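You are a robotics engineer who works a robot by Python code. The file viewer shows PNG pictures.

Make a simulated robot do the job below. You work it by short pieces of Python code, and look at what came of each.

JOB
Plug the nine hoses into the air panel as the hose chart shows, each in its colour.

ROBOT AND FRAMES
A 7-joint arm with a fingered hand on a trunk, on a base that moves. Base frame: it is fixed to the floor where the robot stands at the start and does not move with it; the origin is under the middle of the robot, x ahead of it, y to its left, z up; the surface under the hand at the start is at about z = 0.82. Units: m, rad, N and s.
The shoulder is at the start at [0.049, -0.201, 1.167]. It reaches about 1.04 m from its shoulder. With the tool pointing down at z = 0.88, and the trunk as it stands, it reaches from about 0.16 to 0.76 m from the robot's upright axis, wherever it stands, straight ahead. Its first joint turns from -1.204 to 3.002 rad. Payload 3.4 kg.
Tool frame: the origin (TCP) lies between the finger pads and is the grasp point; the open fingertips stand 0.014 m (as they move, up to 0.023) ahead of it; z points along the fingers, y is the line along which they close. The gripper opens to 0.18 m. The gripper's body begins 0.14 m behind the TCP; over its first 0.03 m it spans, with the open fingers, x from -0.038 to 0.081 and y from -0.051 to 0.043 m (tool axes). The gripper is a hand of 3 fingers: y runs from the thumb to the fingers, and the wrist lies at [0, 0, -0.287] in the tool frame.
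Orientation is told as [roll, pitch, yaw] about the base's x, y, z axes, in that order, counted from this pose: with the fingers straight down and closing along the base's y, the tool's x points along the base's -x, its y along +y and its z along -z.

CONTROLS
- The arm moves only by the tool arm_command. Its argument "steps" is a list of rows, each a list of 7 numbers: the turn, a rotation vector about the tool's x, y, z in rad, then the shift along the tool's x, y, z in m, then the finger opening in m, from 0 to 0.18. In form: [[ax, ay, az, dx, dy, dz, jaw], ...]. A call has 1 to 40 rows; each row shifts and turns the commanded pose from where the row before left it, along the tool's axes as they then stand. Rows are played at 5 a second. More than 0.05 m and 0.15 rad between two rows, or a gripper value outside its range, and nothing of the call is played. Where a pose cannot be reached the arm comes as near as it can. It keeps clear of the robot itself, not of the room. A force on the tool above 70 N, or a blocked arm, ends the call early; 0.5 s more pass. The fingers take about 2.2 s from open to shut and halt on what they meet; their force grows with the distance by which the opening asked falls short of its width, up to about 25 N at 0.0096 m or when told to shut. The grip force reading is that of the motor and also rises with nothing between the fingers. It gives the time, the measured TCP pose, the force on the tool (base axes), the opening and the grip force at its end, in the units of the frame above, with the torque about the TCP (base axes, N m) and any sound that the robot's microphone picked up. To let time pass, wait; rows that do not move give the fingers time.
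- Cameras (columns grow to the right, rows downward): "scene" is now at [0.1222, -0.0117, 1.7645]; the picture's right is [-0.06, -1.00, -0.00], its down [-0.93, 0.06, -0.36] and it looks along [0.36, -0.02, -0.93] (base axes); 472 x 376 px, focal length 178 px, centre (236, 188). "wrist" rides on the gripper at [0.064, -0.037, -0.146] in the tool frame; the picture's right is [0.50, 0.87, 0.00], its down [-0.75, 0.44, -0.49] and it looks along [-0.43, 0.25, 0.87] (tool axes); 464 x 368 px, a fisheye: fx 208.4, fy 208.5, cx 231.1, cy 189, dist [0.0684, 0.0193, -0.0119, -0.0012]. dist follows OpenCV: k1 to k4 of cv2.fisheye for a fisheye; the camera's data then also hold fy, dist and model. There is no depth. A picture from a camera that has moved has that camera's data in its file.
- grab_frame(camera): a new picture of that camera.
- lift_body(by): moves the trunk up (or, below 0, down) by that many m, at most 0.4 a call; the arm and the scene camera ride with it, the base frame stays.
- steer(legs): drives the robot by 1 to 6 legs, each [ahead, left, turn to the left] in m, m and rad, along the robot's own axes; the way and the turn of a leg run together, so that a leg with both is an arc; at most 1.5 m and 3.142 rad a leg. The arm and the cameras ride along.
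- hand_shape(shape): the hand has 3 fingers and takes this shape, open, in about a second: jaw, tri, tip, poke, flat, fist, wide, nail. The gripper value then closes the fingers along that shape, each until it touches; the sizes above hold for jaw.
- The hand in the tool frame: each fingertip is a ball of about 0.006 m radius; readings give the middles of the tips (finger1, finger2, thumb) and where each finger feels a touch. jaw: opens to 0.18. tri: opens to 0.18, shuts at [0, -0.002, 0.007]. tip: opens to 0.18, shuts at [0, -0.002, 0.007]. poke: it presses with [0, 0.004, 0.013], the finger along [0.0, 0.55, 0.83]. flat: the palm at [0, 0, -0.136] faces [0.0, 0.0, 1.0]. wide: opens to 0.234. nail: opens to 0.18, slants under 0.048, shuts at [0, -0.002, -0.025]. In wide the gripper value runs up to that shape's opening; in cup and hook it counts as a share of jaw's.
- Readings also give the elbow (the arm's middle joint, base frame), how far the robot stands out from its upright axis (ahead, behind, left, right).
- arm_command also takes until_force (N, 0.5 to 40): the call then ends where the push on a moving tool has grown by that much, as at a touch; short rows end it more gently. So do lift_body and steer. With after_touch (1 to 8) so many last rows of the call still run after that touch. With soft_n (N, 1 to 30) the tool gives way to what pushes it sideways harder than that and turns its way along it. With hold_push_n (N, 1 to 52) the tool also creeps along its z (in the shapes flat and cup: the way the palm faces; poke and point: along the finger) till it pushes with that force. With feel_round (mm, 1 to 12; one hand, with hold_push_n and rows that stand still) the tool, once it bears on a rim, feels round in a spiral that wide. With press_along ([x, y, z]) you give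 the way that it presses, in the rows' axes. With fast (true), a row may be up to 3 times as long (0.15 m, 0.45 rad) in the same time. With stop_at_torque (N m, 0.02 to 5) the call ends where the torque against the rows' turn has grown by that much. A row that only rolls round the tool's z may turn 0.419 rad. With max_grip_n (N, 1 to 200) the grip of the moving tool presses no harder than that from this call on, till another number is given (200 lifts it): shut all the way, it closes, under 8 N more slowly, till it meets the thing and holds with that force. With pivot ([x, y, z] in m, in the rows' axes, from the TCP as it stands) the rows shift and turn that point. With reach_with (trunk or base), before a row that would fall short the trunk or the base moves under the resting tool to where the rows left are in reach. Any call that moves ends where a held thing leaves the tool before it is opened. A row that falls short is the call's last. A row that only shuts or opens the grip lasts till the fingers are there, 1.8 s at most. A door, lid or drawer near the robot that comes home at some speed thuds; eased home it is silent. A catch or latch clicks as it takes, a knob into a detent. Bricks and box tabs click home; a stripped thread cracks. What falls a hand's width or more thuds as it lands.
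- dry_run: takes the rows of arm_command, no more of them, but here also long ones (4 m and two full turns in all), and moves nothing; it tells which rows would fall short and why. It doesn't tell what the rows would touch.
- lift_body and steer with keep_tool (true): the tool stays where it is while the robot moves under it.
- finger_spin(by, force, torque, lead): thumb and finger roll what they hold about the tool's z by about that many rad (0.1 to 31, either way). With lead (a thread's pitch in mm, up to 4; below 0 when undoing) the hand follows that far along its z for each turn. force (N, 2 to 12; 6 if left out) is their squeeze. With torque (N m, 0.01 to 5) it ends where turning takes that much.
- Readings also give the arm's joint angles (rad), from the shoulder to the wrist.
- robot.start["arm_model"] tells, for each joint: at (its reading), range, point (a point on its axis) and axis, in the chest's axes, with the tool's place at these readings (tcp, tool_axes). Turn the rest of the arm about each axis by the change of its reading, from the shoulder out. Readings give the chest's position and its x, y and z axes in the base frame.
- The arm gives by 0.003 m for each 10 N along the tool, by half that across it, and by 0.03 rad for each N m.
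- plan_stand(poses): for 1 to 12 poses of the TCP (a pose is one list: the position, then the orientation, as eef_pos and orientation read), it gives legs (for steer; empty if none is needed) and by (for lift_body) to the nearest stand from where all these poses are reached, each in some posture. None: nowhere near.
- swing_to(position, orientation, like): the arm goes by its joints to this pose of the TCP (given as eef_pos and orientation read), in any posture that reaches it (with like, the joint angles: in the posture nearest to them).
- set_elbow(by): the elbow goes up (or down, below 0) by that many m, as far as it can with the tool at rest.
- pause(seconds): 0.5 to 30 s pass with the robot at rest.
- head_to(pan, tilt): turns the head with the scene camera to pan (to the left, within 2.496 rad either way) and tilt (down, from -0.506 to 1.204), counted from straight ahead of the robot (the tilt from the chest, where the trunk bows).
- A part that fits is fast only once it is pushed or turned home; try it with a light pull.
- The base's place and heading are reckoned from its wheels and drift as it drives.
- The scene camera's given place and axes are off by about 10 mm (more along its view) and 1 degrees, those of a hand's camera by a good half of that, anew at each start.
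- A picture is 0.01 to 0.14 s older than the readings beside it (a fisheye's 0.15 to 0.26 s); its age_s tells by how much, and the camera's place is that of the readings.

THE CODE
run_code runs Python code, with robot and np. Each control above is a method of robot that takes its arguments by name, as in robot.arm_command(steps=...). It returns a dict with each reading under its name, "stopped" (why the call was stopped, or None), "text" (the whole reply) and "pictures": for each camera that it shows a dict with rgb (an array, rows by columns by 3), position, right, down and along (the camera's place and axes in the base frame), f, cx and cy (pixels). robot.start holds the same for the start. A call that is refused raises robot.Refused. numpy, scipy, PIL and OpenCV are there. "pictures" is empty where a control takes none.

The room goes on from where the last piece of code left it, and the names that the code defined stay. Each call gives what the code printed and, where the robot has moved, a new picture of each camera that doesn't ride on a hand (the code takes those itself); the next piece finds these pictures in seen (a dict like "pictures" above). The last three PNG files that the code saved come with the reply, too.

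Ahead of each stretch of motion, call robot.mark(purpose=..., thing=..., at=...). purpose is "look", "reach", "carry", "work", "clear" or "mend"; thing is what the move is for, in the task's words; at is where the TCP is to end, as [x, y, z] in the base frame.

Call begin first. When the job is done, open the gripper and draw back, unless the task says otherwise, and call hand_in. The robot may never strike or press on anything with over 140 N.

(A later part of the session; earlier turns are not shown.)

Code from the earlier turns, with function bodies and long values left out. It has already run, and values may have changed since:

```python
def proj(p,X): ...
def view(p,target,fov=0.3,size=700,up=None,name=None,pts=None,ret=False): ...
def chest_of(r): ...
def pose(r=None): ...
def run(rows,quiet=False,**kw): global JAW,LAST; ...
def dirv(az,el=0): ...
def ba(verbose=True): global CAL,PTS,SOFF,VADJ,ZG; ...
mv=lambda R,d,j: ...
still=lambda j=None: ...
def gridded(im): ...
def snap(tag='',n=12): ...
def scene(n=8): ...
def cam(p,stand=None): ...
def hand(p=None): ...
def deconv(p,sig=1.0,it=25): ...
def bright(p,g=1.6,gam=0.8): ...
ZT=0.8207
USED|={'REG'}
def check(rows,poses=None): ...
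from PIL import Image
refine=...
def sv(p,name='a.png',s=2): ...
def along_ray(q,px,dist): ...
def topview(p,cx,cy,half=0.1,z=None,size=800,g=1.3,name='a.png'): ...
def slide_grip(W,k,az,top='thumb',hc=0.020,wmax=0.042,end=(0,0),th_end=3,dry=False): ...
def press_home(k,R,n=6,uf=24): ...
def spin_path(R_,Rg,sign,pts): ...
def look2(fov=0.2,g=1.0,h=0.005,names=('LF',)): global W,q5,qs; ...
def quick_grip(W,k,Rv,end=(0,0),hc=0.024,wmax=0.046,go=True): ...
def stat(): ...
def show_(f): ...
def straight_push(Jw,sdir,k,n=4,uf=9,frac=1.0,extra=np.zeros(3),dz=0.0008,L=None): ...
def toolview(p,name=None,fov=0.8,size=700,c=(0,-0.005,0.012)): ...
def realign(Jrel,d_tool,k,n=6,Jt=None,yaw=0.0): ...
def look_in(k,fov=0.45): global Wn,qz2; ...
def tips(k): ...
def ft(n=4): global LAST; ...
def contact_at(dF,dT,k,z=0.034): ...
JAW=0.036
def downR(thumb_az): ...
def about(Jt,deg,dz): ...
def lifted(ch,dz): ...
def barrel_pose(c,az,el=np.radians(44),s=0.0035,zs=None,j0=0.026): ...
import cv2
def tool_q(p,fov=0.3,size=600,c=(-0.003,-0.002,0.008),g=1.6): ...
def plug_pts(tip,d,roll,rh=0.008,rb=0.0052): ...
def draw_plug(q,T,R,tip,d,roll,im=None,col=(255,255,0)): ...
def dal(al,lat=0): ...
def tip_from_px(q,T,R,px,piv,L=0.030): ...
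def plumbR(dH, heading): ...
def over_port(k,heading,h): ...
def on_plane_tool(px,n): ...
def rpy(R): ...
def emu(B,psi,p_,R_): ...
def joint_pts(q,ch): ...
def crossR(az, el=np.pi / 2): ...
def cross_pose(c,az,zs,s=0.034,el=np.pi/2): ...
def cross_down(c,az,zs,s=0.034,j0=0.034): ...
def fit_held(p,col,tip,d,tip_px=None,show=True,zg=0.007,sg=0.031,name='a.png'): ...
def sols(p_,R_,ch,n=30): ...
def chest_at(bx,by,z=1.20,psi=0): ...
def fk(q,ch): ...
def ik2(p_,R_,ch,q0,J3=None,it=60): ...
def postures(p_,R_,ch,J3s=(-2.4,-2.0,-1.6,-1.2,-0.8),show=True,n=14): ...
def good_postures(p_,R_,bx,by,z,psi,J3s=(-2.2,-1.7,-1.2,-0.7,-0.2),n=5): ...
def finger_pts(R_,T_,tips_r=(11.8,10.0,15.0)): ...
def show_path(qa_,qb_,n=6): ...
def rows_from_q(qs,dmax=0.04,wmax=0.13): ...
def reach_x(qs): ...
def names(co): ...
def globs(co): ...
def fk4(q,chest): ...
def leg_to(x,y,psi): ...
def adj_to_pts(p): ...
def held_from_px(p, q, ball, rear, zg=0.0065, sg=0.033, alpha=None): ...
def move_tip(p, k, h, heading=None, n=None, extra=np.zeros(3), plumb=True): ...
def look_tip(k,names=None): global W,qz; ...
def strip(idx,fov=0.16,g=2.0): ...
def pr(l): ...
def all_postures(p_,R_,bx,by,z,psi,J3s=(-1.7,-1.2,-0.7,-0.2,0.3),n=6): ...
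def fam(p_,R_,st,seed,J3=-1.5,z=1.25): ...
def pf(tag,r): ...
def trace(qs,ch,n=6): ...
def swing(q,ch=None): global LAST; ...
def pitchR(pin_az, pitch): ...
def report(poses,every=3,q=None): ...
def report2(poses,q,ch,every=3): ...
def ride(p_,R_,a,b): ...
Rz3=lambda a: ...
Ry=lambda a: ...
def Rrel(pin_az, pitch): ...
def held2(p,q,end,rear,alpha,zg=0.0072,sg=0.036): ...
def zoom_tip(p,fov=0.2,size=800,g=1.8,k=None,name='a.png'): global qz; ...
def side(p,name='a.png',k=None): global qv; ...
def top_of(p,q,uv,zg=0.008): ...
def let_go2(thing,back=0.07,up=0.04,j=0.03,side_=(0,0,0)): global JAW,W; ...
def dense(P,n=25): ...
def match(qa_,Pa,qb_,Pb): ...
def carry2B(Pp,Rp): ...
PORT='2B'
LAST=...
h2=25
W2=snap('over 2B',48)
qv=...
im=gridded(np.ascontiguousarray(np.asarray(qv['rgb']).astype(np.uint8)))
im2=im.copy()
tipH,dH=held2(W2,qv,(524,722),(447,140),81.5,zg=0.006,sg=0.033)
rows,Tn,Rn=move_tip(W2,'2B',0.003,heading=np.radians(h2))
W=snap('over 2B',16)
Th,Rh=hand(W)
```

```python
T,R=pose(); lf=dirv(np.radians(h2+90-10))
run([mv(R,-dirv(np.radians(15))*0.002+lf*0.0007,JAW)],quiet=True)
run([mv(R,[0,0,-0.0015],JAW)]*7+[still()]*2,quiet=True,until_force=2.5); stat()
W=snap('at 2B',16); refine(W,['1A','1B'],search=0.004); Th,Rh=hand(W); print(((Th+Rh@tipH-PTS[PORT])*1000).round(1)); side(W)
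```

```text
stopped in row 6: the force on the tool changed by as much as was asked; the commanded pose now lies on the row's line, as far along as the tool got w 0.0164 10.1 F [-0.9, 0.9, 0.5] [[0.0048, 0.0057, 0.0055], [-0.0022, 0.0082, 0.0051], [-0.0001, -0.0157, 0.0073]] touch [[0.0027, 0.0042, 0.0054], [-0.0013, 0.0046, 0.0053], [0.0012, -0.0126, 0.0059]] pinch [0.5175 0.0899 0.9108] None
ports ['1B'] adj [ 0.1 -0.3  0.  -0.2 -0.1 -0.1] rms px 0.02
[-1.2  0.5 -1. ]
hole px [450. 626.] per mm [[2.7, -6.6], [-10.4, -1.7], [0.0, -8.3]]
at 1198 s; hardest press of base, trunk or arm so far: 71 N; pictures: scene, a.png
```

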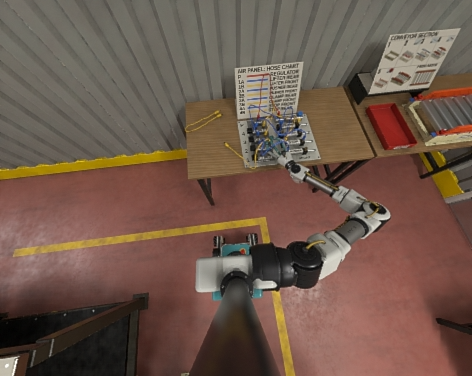

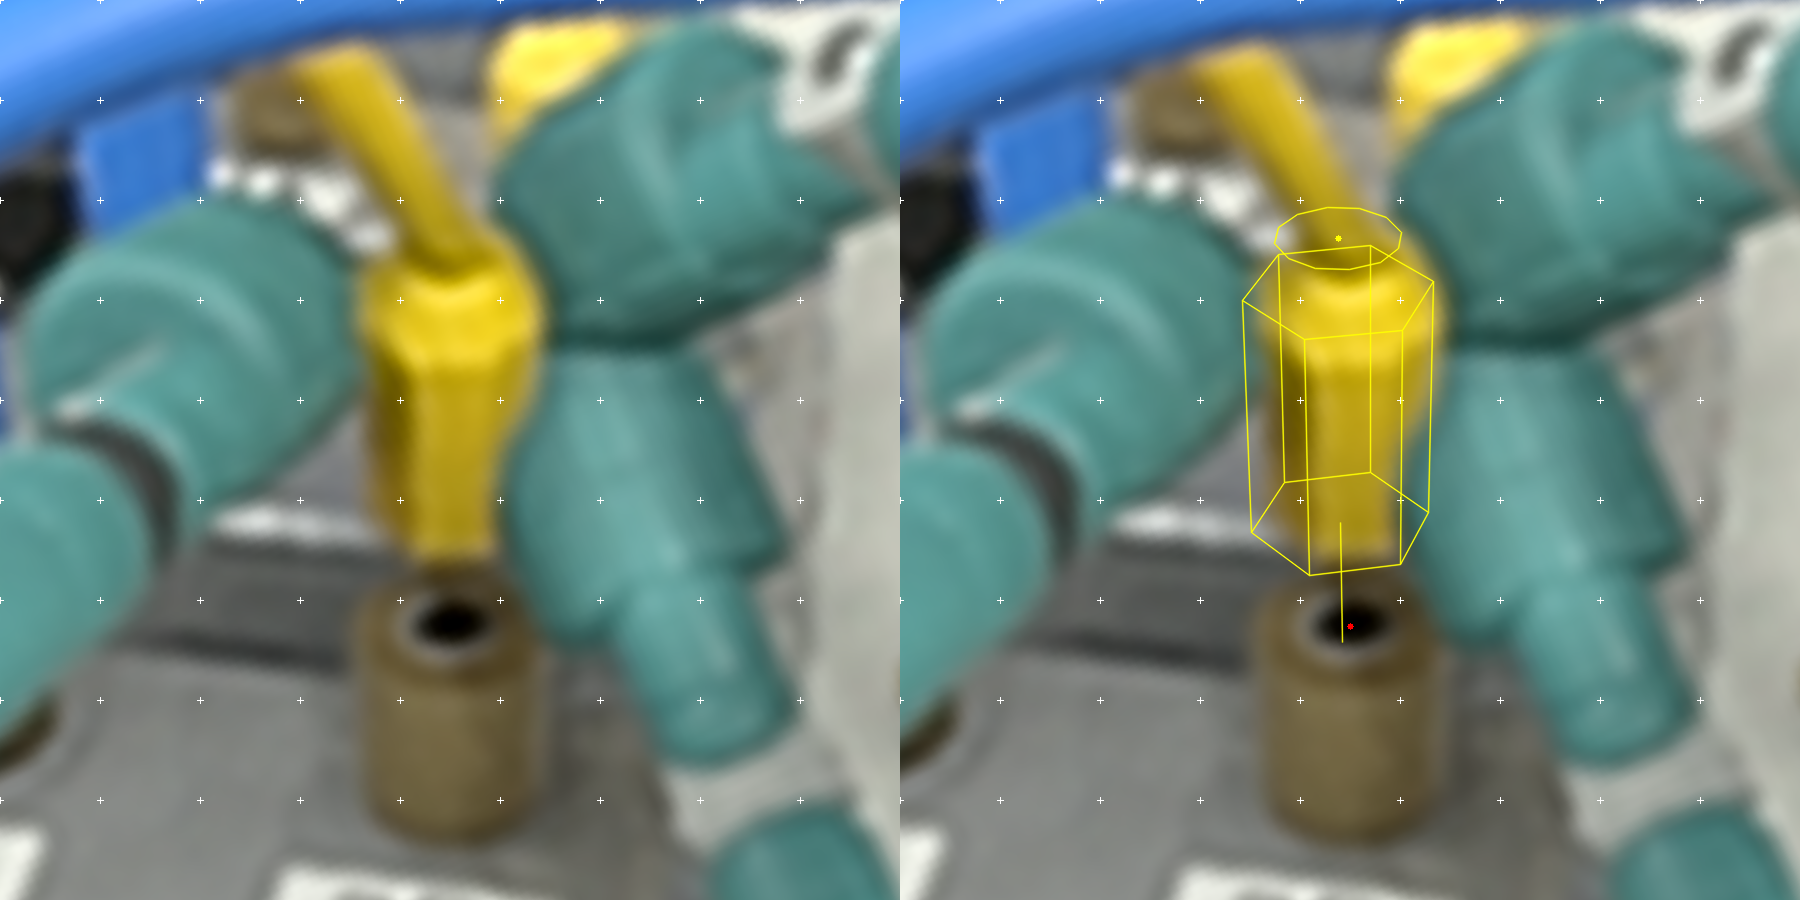

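```python
T,R=pose(); bk=-dirv(np.radians(17))
run([mv(R,[0,0,0.002]+bk*0.001,JAW),mv(R,bk*0.0035+[0,0,0.0003],JAW),mv(R,bk*0.0018,JAW)],quiet=True)
run([mv(R,[0,0,-0.0015],JAW)]*6+[still()]*1,quiet=True,until_force=2.5); stat()
W=snap('at 2B',8); refine(W,['1A','1B'],search=0.004); Th,Rh=hand(W); print(((Th+Rh@tipH-PTS[PORT])*1000).round(1)); side(W)
```

```text
stopped in row 6: the force on the tool changed by as much as was asked; the commanded pose now lies on the row's line, as far along as the tool got w 0.0162 10.0 F [0.7, 0.8, 1.2] [[0.0048, 0.0057, 0.0055], [-0.0022, 0.0082, 0.0051], [-0.0001, -0.0157, 0.0073]] touch [[0.0029, 0.0041, 0.0055], [-0.0012, 0.0048, 0.0046], [0.0006, -0.0126, 0.0065]] pinch [0.5122 0.0879 0.908 ] None
ports ['1B'] adj [ 0.2 -0.4  0.  -0.2 -0.1 -0.2] rms px 0.03
[-7.2 -1.7 -3.4]
hole px [450. 626.] per mm [[2.7, -6.3], [-10.2, -1.7], [0.0, -8.4]]
at 1201 s; hardest press of base, trunk or arm so far: 71 N; pictures: scene, a.png
```

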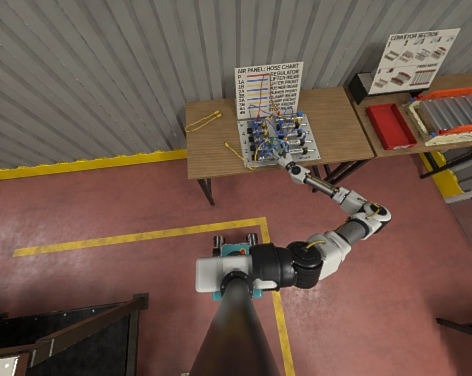

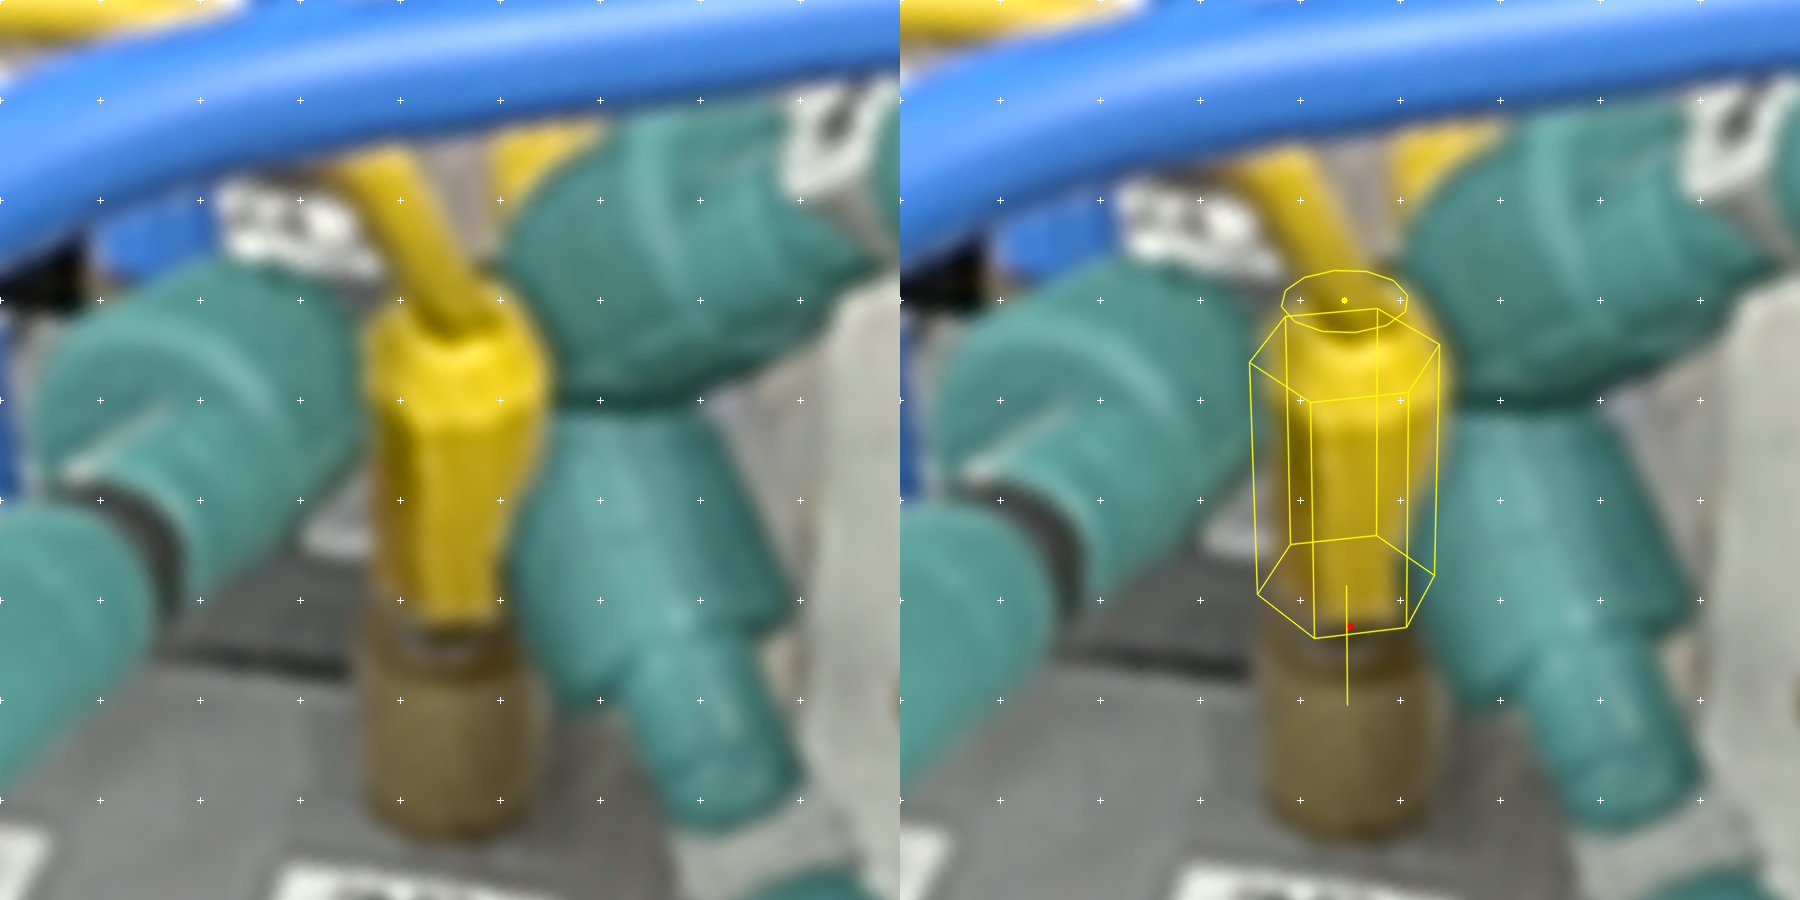

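```python
robot.mark(purpose='work',thing='push yellow plug home in 2B',at=[0.512,0.089,0.902])
def grip_off(p,g):
    Th,Rh=hand(p); e=Th+Rh@np.array(g)-PTS[PORT]; print('grip-port',(e*1000).round(1)); return e
e=grip_off(W,[0.0008,-0.0048,0.0058])
T,R=pose()
run([mv(R,[-e[0]/3,-e[1]/3,-0.0004],JAW)]*3+[mv(R,[0,0,-0.0012],JAW)]*2+[still()]*3,quiet=True); stat()
W=snap('at 2B',8); refine(W,['1A','1B'],search=0.004); side(W); e=grip_off(W,[0.0008,-0.0048,0.0058])
```

```text
grip-port [-7.4 -1.9 30. ]
None w 0.0163 10.2 F [-1.77, 0.28, 4.31] [[0.0048, 0.0057, 0.0055], [-0.0025, 0.0066, 0.0038], [-0.0001, -0.0157, 0.0073]] touch [[0.004, 0.0039, 0.0046], [-0.0005, 0.0058, 0.0052], [0.0012, -0.0121, 0.0057]] pinch [0.5183 0.0896 0.9071] None
ports ['1B'] adj [-0.  -0.2 -0.1 -0.1  0.  -0.1] rms px 0.01
hole px [450. 631.] per mm [[2.8, -6.6], [-10.5, -1.8], [0.0, -8.5]]
grip-port [-1.   0.1 28.1]
at 1203 s; hardest press of base, trunk or arm so far: 71 N; pictures: scene, a.png
```

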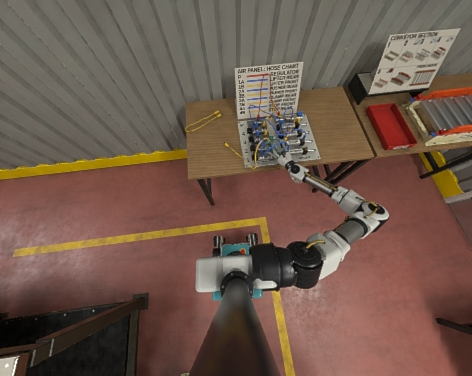

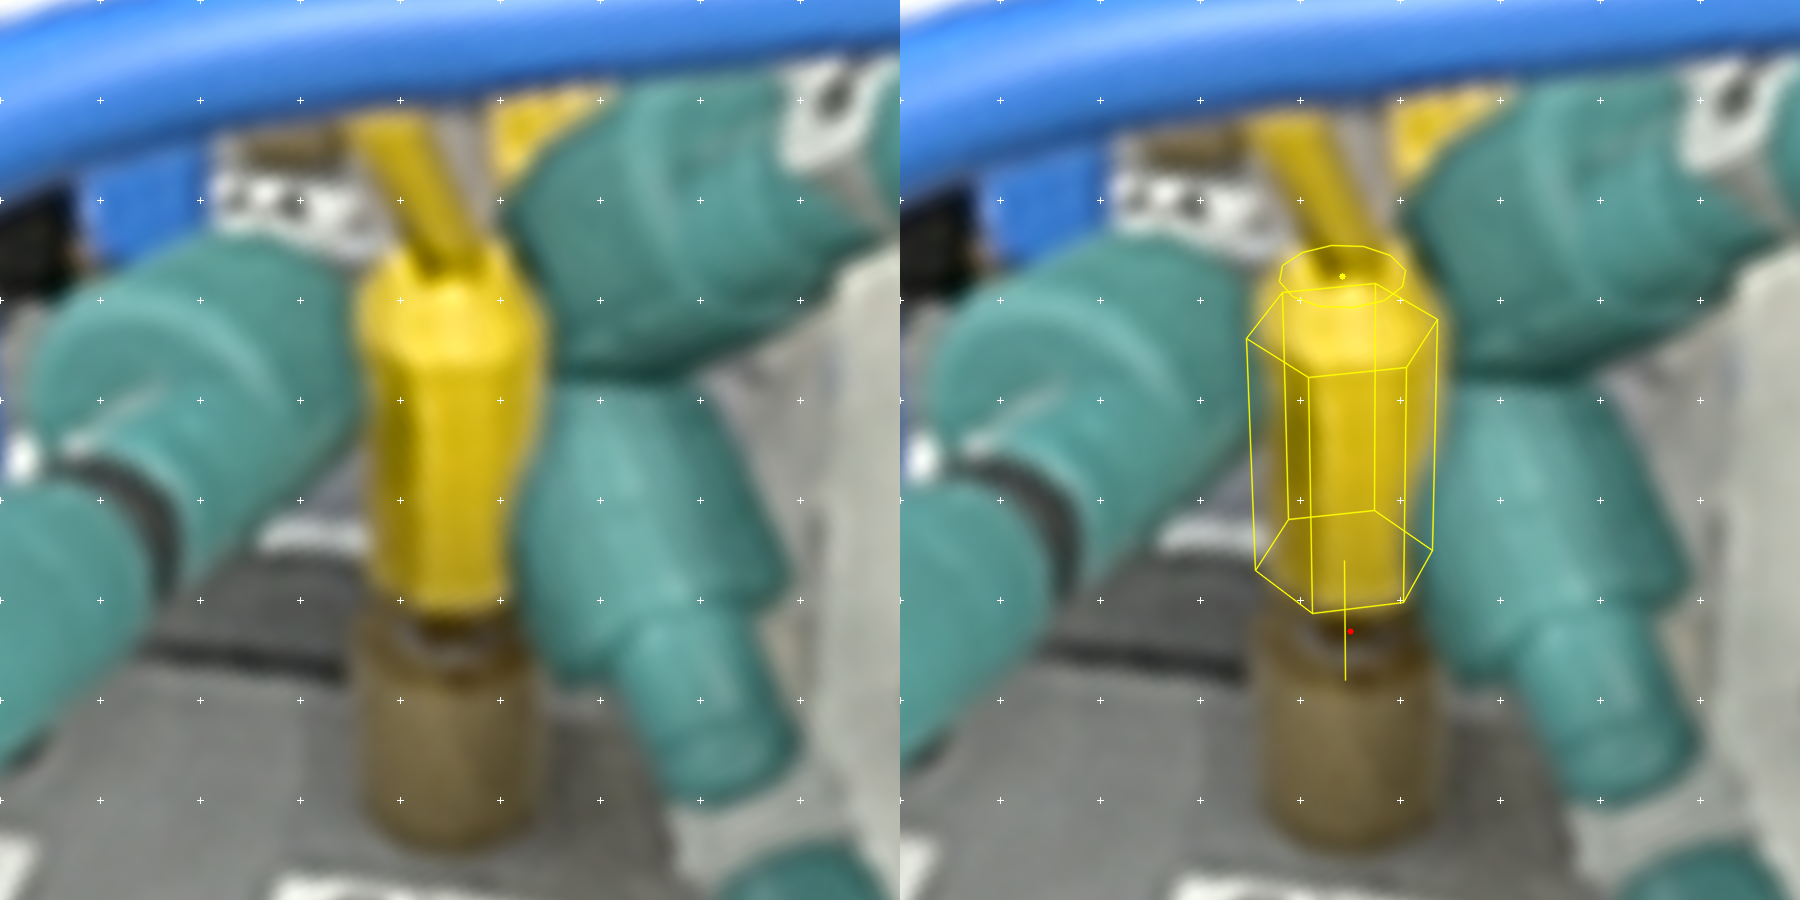

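```python
T,R=pose()
run([mv(R,[-0.0002,0,-0.0015],0.006)]*2+[mv(R,[0,0,-0.0015],0.006)]*4+[still(0.006)]*3,quiet=True,max_grip_n=16); stat(); print(LAST['wrist_torque'])
W=snap('at 2B',8); refine(W,['1A','1B'],search=0.004); side(W); e=grip_off(W,[0.0008,-0.0048,0.0058])
```

```text
None w 0.0163 15.8 F [-1.54, 2.2, 10.99] [[0.0066, 0.0053, 0.0051], [-0.0009, 0.0067, 0.0027], [0.0004, -0.0158, 0.007]] touch [[0.0043, 0.0033, 0.0052], [0.001, 0.0037, 0.0038], [0.0007, -0.0117, 0.0057]] pinch [0.52   0.0901 0.9028] None
[0.13, 0.02, 0.0]
ports ['1B'] adj [-0.7 -0.2 -0.5 -0.2  0.5  0. ] rms px 0.04
hole px [450. 637.] per mm [[2.8, -6.5], [-10.7, -1.7], [0.0, -8.9]]
grip-port [-0.5  0.4 23.4]
at 1205 s; hardest press of base, trunk or arm so far: 71 N; pictures: scene, a.png
```

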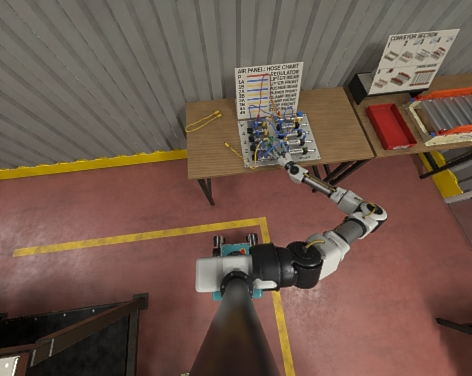

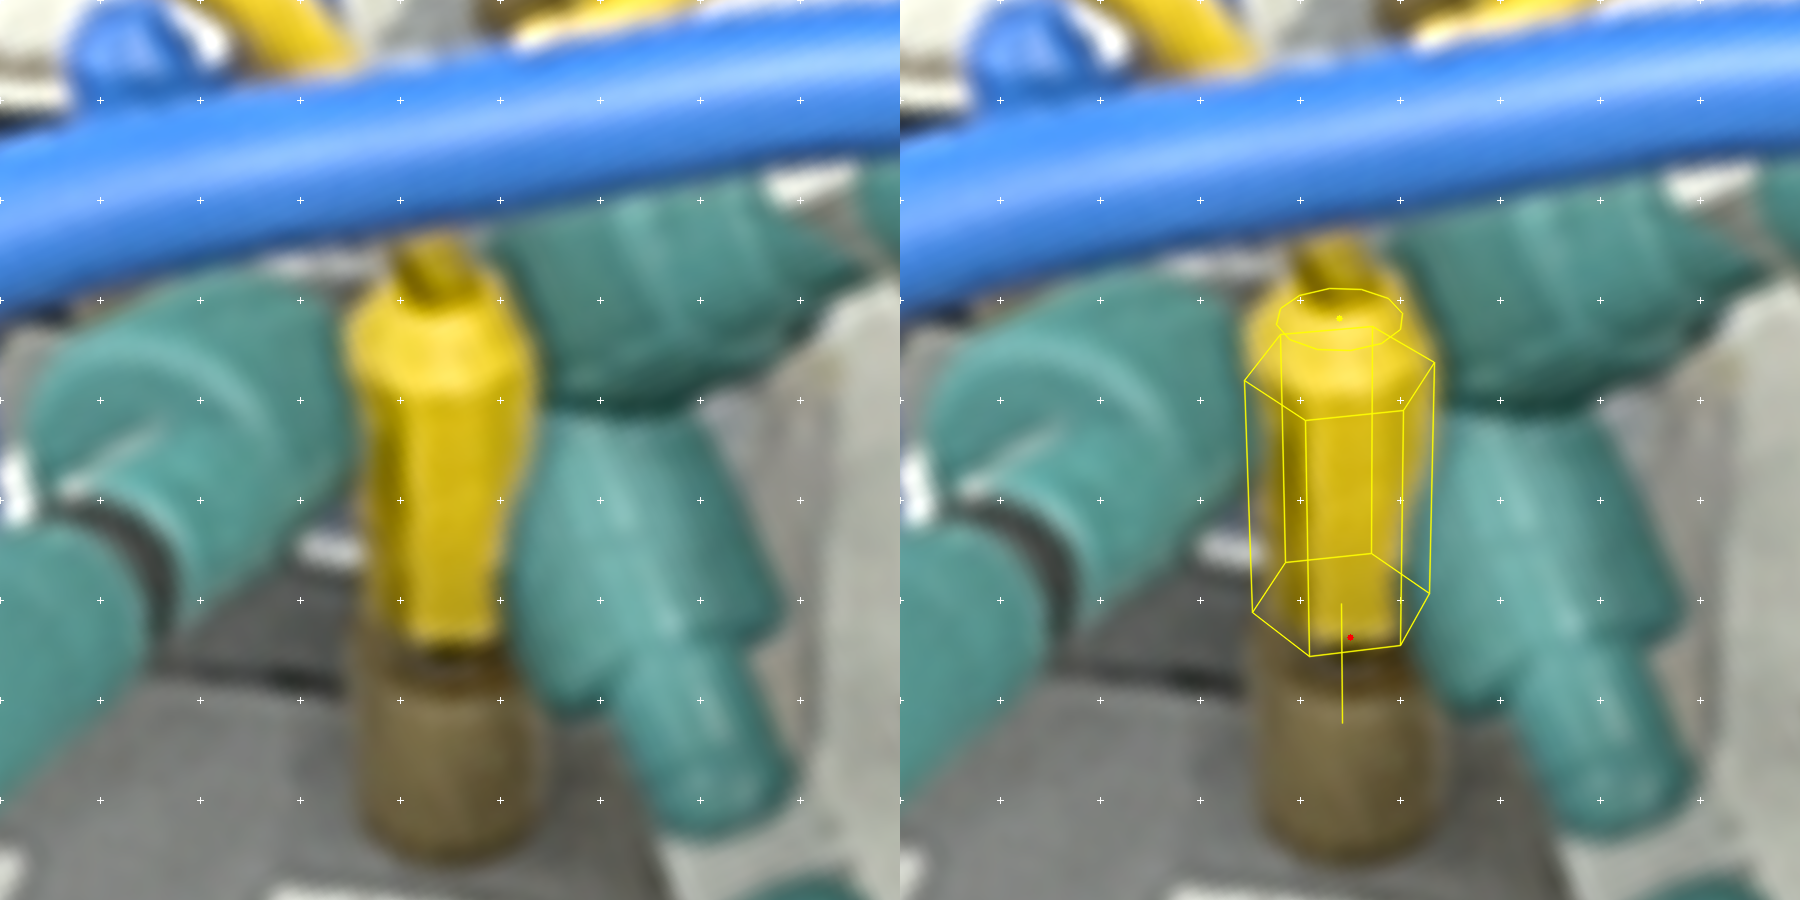

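```python
T,R=pose()
run([mv(R,[0,-0.0002,-0.0015],0.006)]*4+[still(0.006)]*3,quiet=True); stat(); print(LAST['wrist_torque'])
W=snap('at 2B',8); refine(W,['1A','1B'],search=0.004); side(W); e=grip_off(W,[0.0008,-0.0048,0.0058])
```

```text
None w 0.0162 16.0 F [0.04, 1.98, 14.2] [[0.0087, 0.005, 0.0066], [-0.0002, 0.0061, 0.0031], [0.0004, -0.0158, 0.007]] touch [[0.0061, 0.0028, 0.0049], [0.0015, 0.0038, 0.0039], [0.0007, -0.0122, 0.0058]] pinch [0.5197 0.0905 0.899 ] None
[0.12, 0.04, 0.03]
ports ['1B'] adj [ 0.  -0.7 -0.2 -0.3  0.  -0.2] rms px 0.03
hole px [450. 642.] per mm [[2.9, -6.5], [-10.9, -1.7], [0.0, -9.1]]
grip-port [ 0.   0.6 20.5]
at 1206 s; hardest press of base, trunk or arm so far: 71 N; pictures: scene, a.png
```

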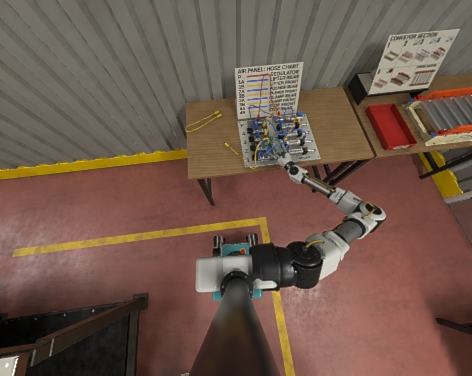

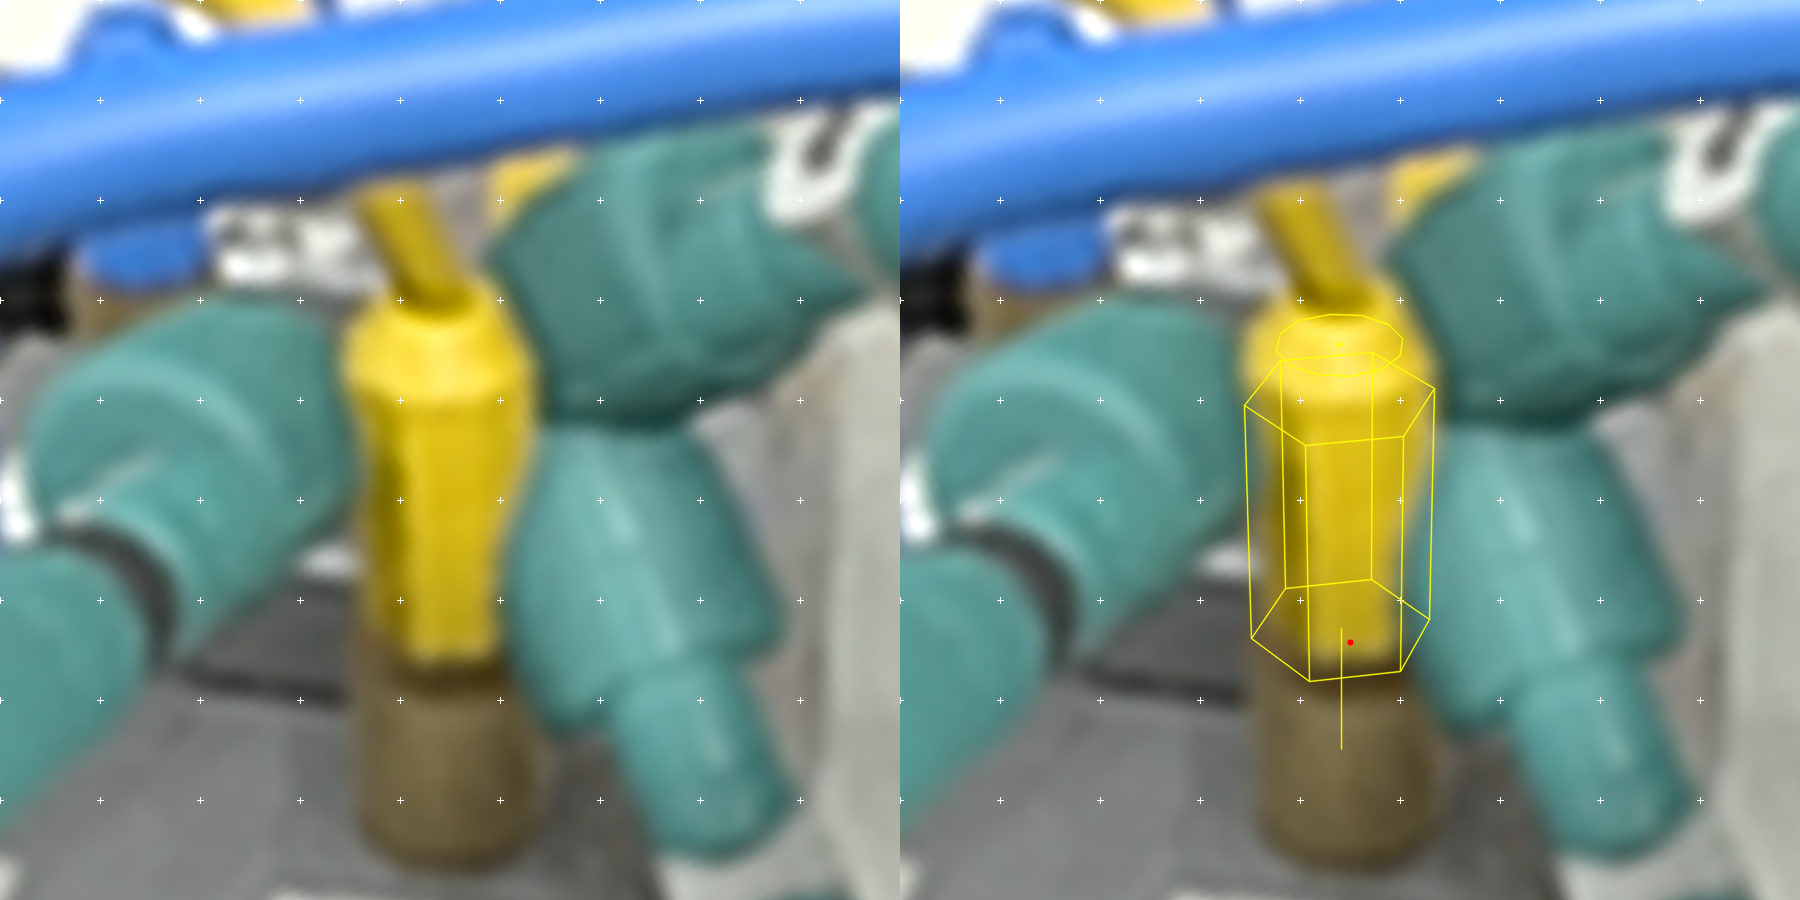

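```python
T,R=pose()
run([mv(R,[0,0,-0.0017],0.005)]*3+[still(0.005)]*3,quiet=True,max_grip_n=21); stat(); print(LAST['wrist_torque'])
W=snap('at 2B',8); refine(W,['1A','1B'],search=0.004); side(W); e=grip_off(W,[0.0008,-0.0048,0.0058])
```

```text
None w 0.0158 21.7 F [0.79, 2.29, 15.91] [[0.0087, 0.005, 0.0066], [0.0011, 0.0062, 0.0024], [0.0004, -0.0158, 0.007]] touch [[0.006, 0.0036, 0.0037], None, [0.0004, -0.0133, 0.0061]] pinch [0.5198 0.0912 0.8942] snap
[0.19, -0.01, 0.02]
ports ['1B'] adj [-0.2 -0.9 -0.3 -0.4  0.2 -0.2] rms px 0.04
hole px [450. 648.] per mm [[2.9, -6.4], [-11.0, -1.7], [0.0, -9.4]]
grip-port [ 0.4  0.6 15.7]
at 1208 s; hardest press of base, trunk or arm so far: 71 N; pictures: scene, a.png
```

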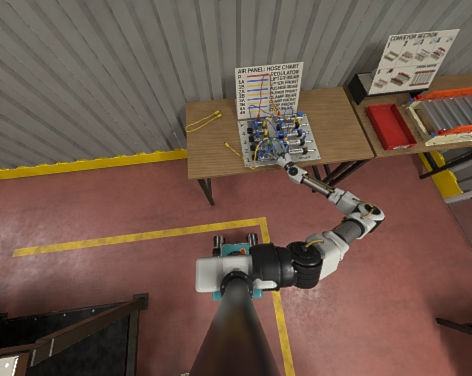

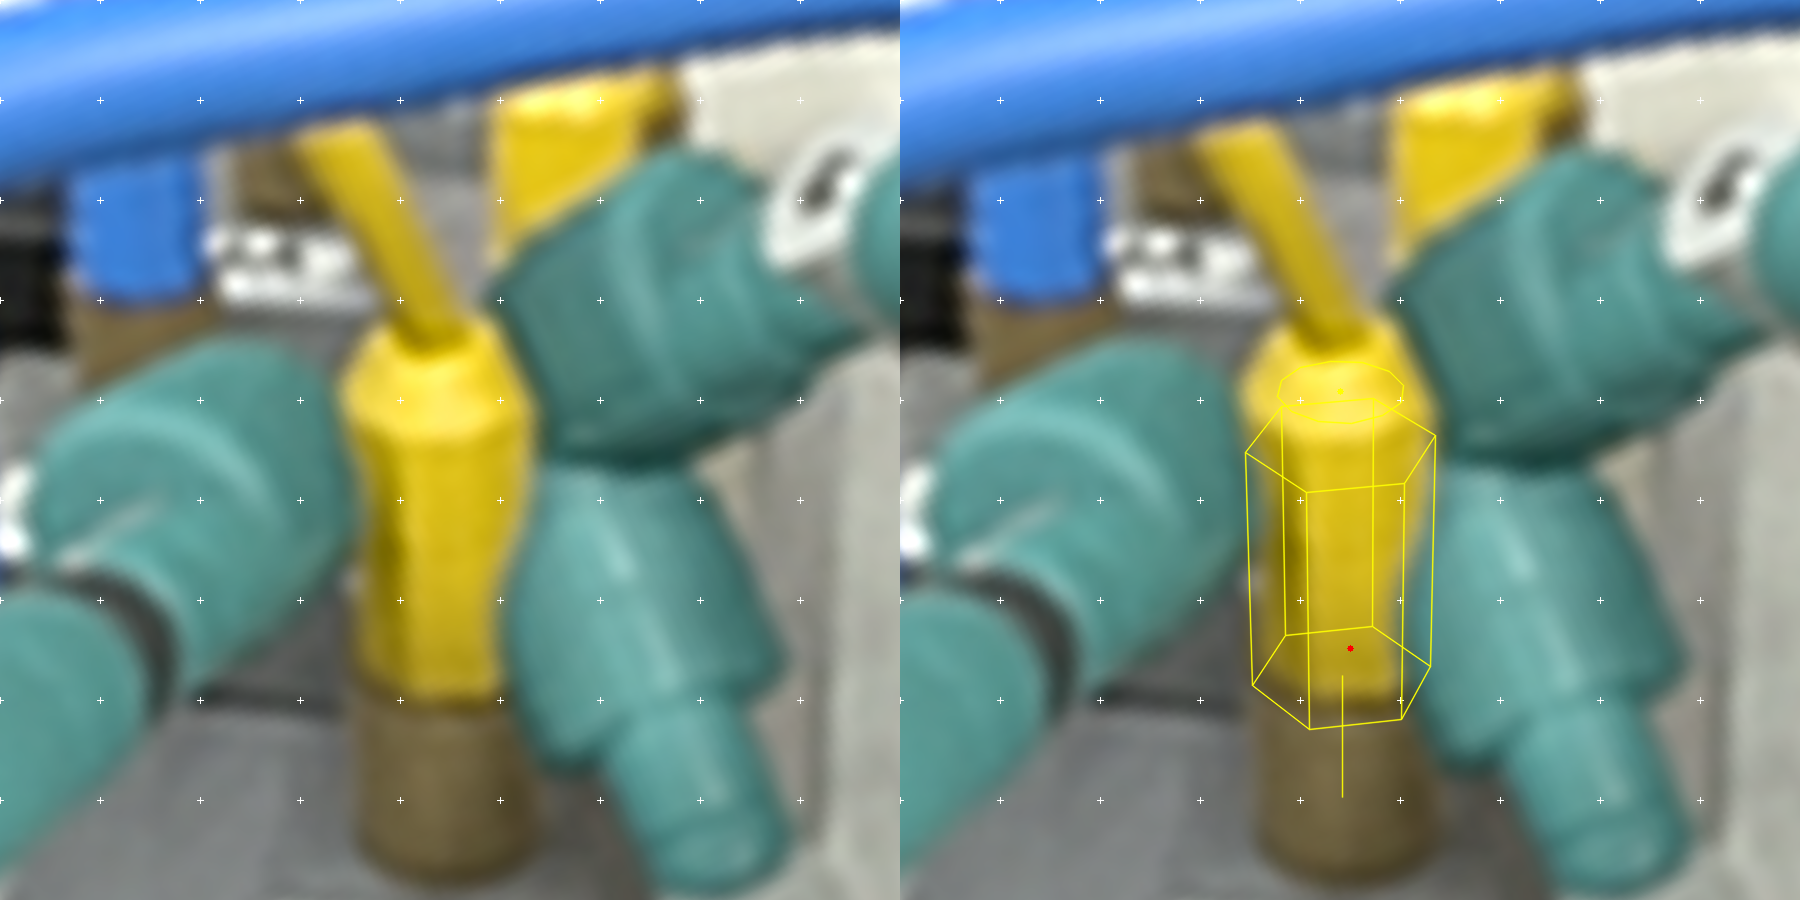

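```python
USED.add('2B')
let_go2('yellow hose plug in 2B',back=0.17,up=0.025,j=0.028)
Image.fromarray(np.asarray(bright(cam(W),1.3)['rgb']).astype(np.uint8)).resize((1392,1104),Image.BICUBIC).save('a.png')
S=scene(16); view(cam(S),[0.5,0.18,0.88],fov=0.7,size=900,name='b.png'); topview(S,0.55,0.3,half=0.2,z=ZT+0.007,name='c.png')
```

```text
14 every row is in reach
None w 0.0281 0.0 F [-0.43, -0.02, 0.68] [[0.0178, 0.0109, 0.0073], [-0.017, 0.0102, 0.0069], [0.0, -0.0214, 0.0075]] touch None pinch [0.3602 0.0157 0.9274] None
no ports
at 1211 s; hardest press of base, trunk or arm so far: 71 N; pictures: scene, a.png, b.png, c.png
```

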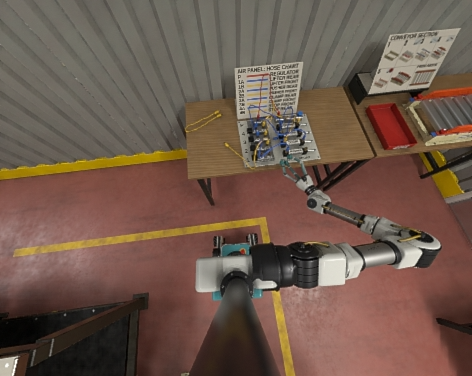

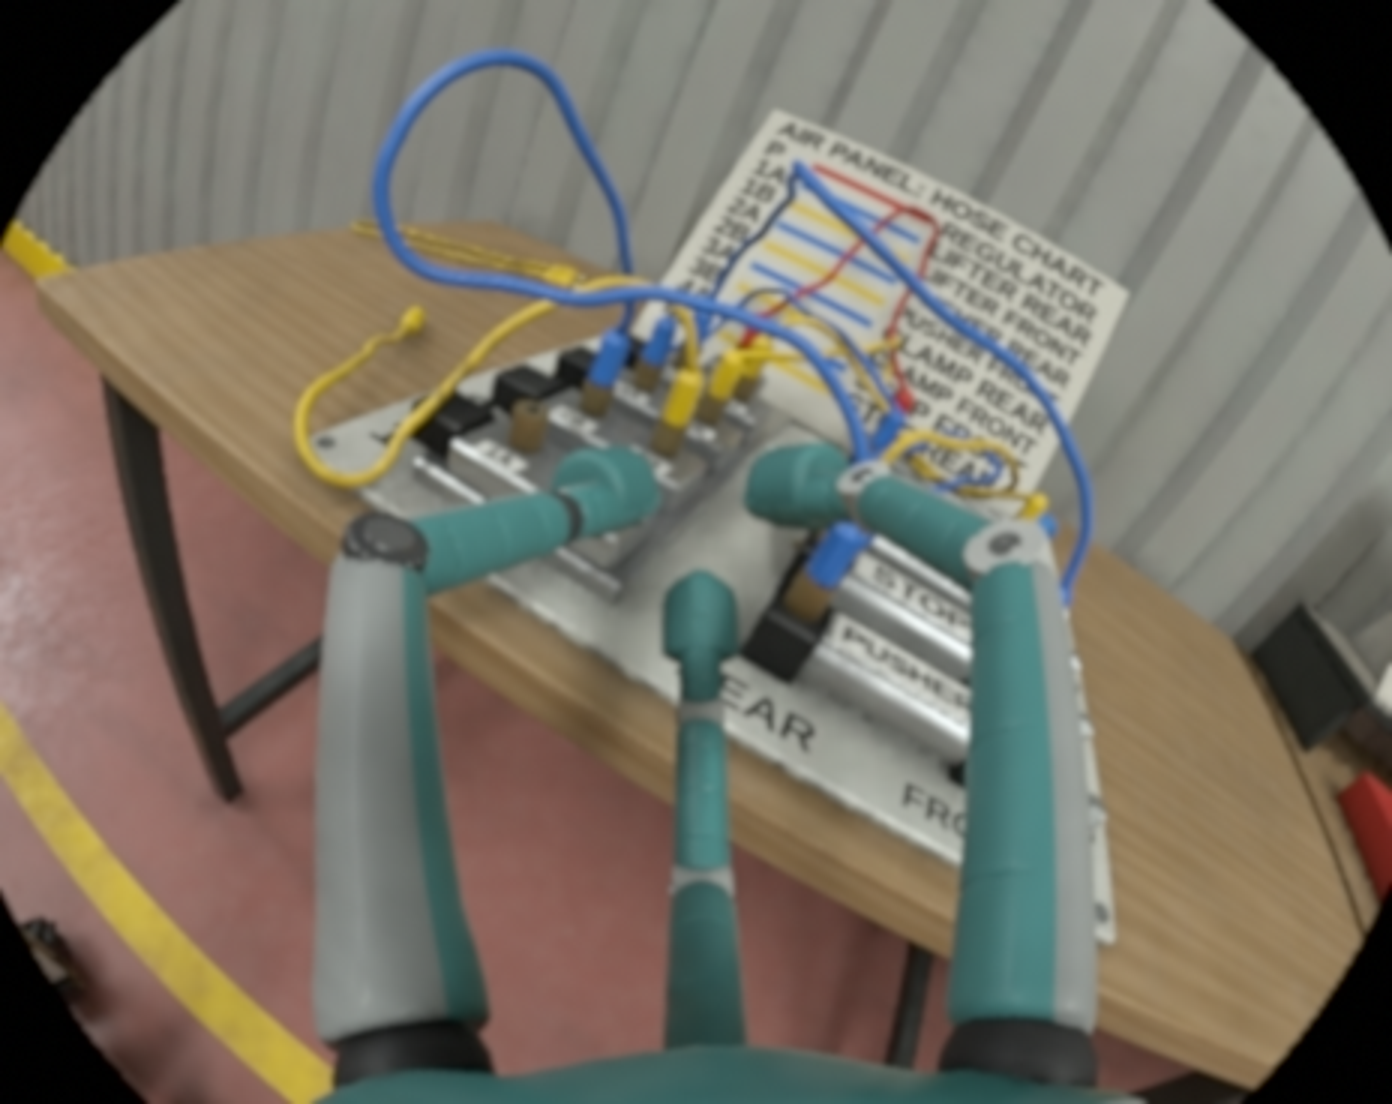

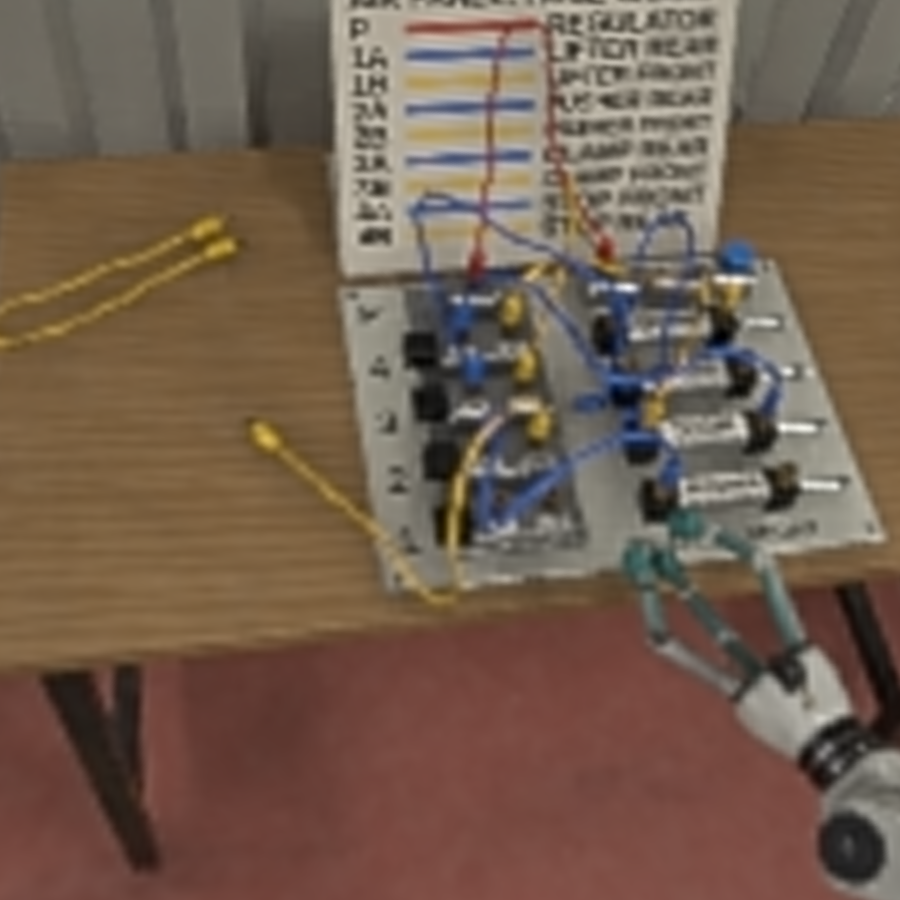

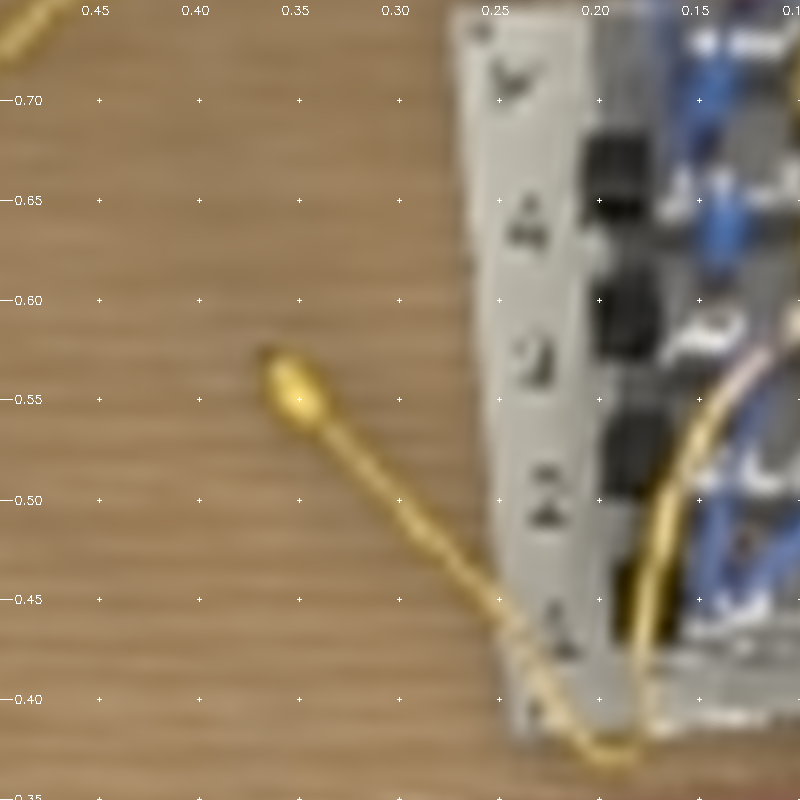

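```python
cY=np.array([0.555,0.35]); azY=np.radians(40)
Pp,Rp=cross_pose(cY,azY,ZT,s=0.032)
SP=(-0.06,0.42,0.0)
qn=np.array(LAST['joint angles']); chn=chest_of(LAST); print(qn,LAST['robot x, y, heading'])
qg=fam(Pp+[0,0,0.15],Rp,SP,[1.4,0.3,-1.6,1.4,1.3,-1.5,-1.2],J3=-1.6)[0]; print(qg.round(2))
qm=np.array([0.9,1.55,-1.45,2.42,1.35,-0.2,0.5]); 
qm2=np.array([1.5,0.95,-1.55,2.3,1.45,-1.15,-0.3])
trace([qn,qm,qm2,qg],chn,4)
```

```text
[ 0.564  1.553 -1.262  2.243  1.888  0.543  1.023] [-0.1962, 0.3308, -0.003]
[ 1.67  0.51 -1.6   1.68  1.63 -1.56 -1.1 ]
  tcp [0.33 0.08 0.93] z [ 0.79  0.58 -0.21] w [ 0.15 -0.06  0.98] fe [ 0.06 -0.01  1.06] el [-0.14 -0.25  1.21] cam [0.2  0.03 1.03]
  tcp [0.31 0.12 0.93] z [ 0.67  0.68 -0.29] w [ 0.15 -0.04  1.  ] fe [0.06 0.   1.07] el [-0.14 -0.25  1.21] cam [0.18 0.07 1.02]
  tcp [0.28 0.15 0.92] z [ 0.55  0.73 -0.4 ] w [ 0.15 -0.02  1.02] fe [0.05 0.01 1.08] el [-0.14 -0.25  1.22] cam [0.16 0.09 1.01]
  tcp [0.25 0.16 0.91] z [ 0.45  0.72 -0.53] w [ 0.15 -0.01  1.03] fe [0.04 0.02 1.09] el [-0.14 -0.25  1.22] cam [0.13 0.1  1.  ]
  tcp [0.26 0.2  0.91] z [ 0.33  0.72 -0.61] w [0.19 0.04 1.05] fe [0.08 0.06 1.11] el [-0.09 -0.24  1.19] cam [0.15 0.13 1.  ]
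  tcp [0.27 0.24 0.91] z [ 0.22  0.67 -0.71] w [0.22 0.08 1.08] fe [0.11 0.1  1.13] el [-0.03 -0.23  1.18] cam [0.17 0.15 1.01]
  tcp [0.28 0.26 0.93] z [ 0.14  0.56 -0.82] w [0.25 0.13 1.12] fe [0.13 0.14 1.17] el [ 0.03 -0.2   1.19] cam [0.19 0.17 1.02]
  tcp [0.29 0.27 0.95] z [ 0.12  0.39 -0.91] w [0.26 0.18 1.16] fe [0.15 0.18 1.21] el [ 0.08 -0.17  1.21] cam [0.21 0.18 1.06]
  tcp [0.33 0.26 0.95] z [ 0.1   0.29 -0.95] w [0.31 0.2  1.17] fe [0.19 0.21 1.22] el [ 0.11 -0.14  1.22] cam [0.26 0.17 1.06]
  tcp [0.36 0.26 0.95] z [ 0.07  0.19 -0.98] w [0.35 0.21 1.18] fe [0.24 0.24 1.23] el [ 0.14 -0.1   1.23] cam [0.31 0.17 1.08]
  tcp [0.39 0.26 0.96] z [ 0.04  0.1  -0.99] w [0.38 0.23 1.19] fe [0.28 0.27 1.24] el [ 0.16 -0.07  1.25] cam [0.35 0.18 1.1 ]
  tcp [0.41 0.26 0.97] z [-0.    0.01 -1.  ] w [0.41 0.26 1.21] fe [0.31 0.3  1.26] el [ 0.18 -0.03  1.26] cam [0.39 0.19 1.12]
at 1211 s; hardest press of base, trunk or arm so far: 71 N; pictures: none, as the robot has not moved
```

```python
qg=fam(Pp+[0,0.03,0.21],Rp,SP,[1.4,0.3,-1.6,1.4,1.3,-1.5,-1.2],J3=-1.65)[0]; print(qg.round(2))
qm2=np.array([1.5,0.98,-1.5,2.3,1.55,-1.1,-0.1])
trace([qn,qm2,qg],chn,5)
robot.mark(purpose='reach',thing='free plug of the yellow 2B hose',at=[float(v) for v in Pp])
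try:
    swing(qm2)
    rows,poses=rows_from_q([np.array(LAST['joint angles']),qg],dmax=0.045,wmax=0.145); rows=[list(r[:6])+[0.034] for r in rows]
    if check(rows,poses):
        run(rows,quiet=True); print(LAST['stopped'],LAST['eef_pos'],LAST['joint angles'])
        LAST=robot.steer(legs=[leg_to(*SP)]); print(LAST['stopped'],LAST['eef_pos'],LAST['robot x, y, heading'])
        CUR=11; SOFF[11]=np.zeros(3)
    W=snap('over Y2',12); topview(W,0.53,0.3,half=0.16,z=ZT+0.007,name='a.png')
except robot.Refused as e: print(e)
```

```text
[ 1.82  0.44 -1.65  1.63  1.77 -1.57 -1.09]
  tcp [0.35 0.13 0.94] z [ 0.72  0.66 -0.21] w [ 0.19 -0.02  0.99] fe [0.1  0.02 1.07] el [-0.11 -0.25  1.18] cam [0.23 0.08 1.03]
  tcp [0.33 0.23 0.95] z [ 0.48  0.82 -0.32] w [0.22 0.04 1.02] fe [0.12 0.06 1.1 ] el [-0.07 -0.24  1.17] cam [0.22 0.15 1.04]
  tcp [0.3  0.28 0.95] z [ 0.26  0.84 -0.48] w [0.24 0.09 1.07] fe [0.14 0.1  1.14] el [-0.02 -0.22  1.17] cam [0.2  0.19 1.05]
  tcp [0.28 0.3  0.96] z [ 0.11  0.72 -0.69] w [0.26 0.13 1.12] fe [0.15 0.14 1.18] el [ 0.03 -0.2   1.18] cam [0.19 0.2  1.06]
  tcp [0.28 0.28 0.97] z [ 0.09  0.47 -0.88] w [0.26 0.17 1.17] fe [0.15 0.17 1.23] el [ 0.07 -0.17  1.22] cam [0.2  0.19 1.08]
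  tcp [0.32 0.28 0.97] z [ 0.07  0.39 -0.92] w [0.3  0.19 1.18] fe [0.19 0.2  1.24] el [ 0.1  -0.15  1.23] cam [0.24 0.19 1.09]
  tcp [0.35 0.28 0.98] z [ 0.05  0.29 -0.95] w [0.33 0.21 1.2 ] fe [0.23 0.23 1.26] el [ 0.13 -0.11  1.25] cam [0.28 0.19 1.1 ]
  tcp [0.37 0.28 0.99] z [ 0.03  0.2  -0.98] w [0.37 0.23 1.22] fe [0.26 0.26 1.28] el [ 0.15 -0.08  1.27] cam [0.32 0.2  1.12]
  tcp [0.39 0.28 1.01] z [ 0.01  0.1  -0.99] w [0.39 0.26 1.24] fe [0.29 0.29 1.3 ] el [ 0.17 -0.04  1.29] cam [0.36 0.2  1.15]
  tcp [0.41 0.29 1.03] z [-0.    0.01 -1.  ] w [0.41 0.28 1.27] fe [0.31 0.33 1.32] el [ 0.19 -0.01  1.31] cam [0.39 0.22 1.18]
None [0.2821, 0.2808, 0.9714] [1.449, 0.974, -1.44, 2.32, 1.525, -1.134, -0.075] [0.0739, -0.1705, 1.2057]
9 every row is in reach | model: end [ 1.76  0.45 -1.58  1.61  1.72 -1.62 -1.1 ] err 0.0000
None [0.4173, 0.2833, 1.0326] [1.723, 0.447, -1.518, 1.63, 1.688, -1.663, -1.08]
None [0.5505, 0.3739, 1.0308] [-0.0654, 0.4208, 0.002]
at 1219 s; hardest press of base, trunk or arm so far: 71 N; pictures: scene, a.png
```

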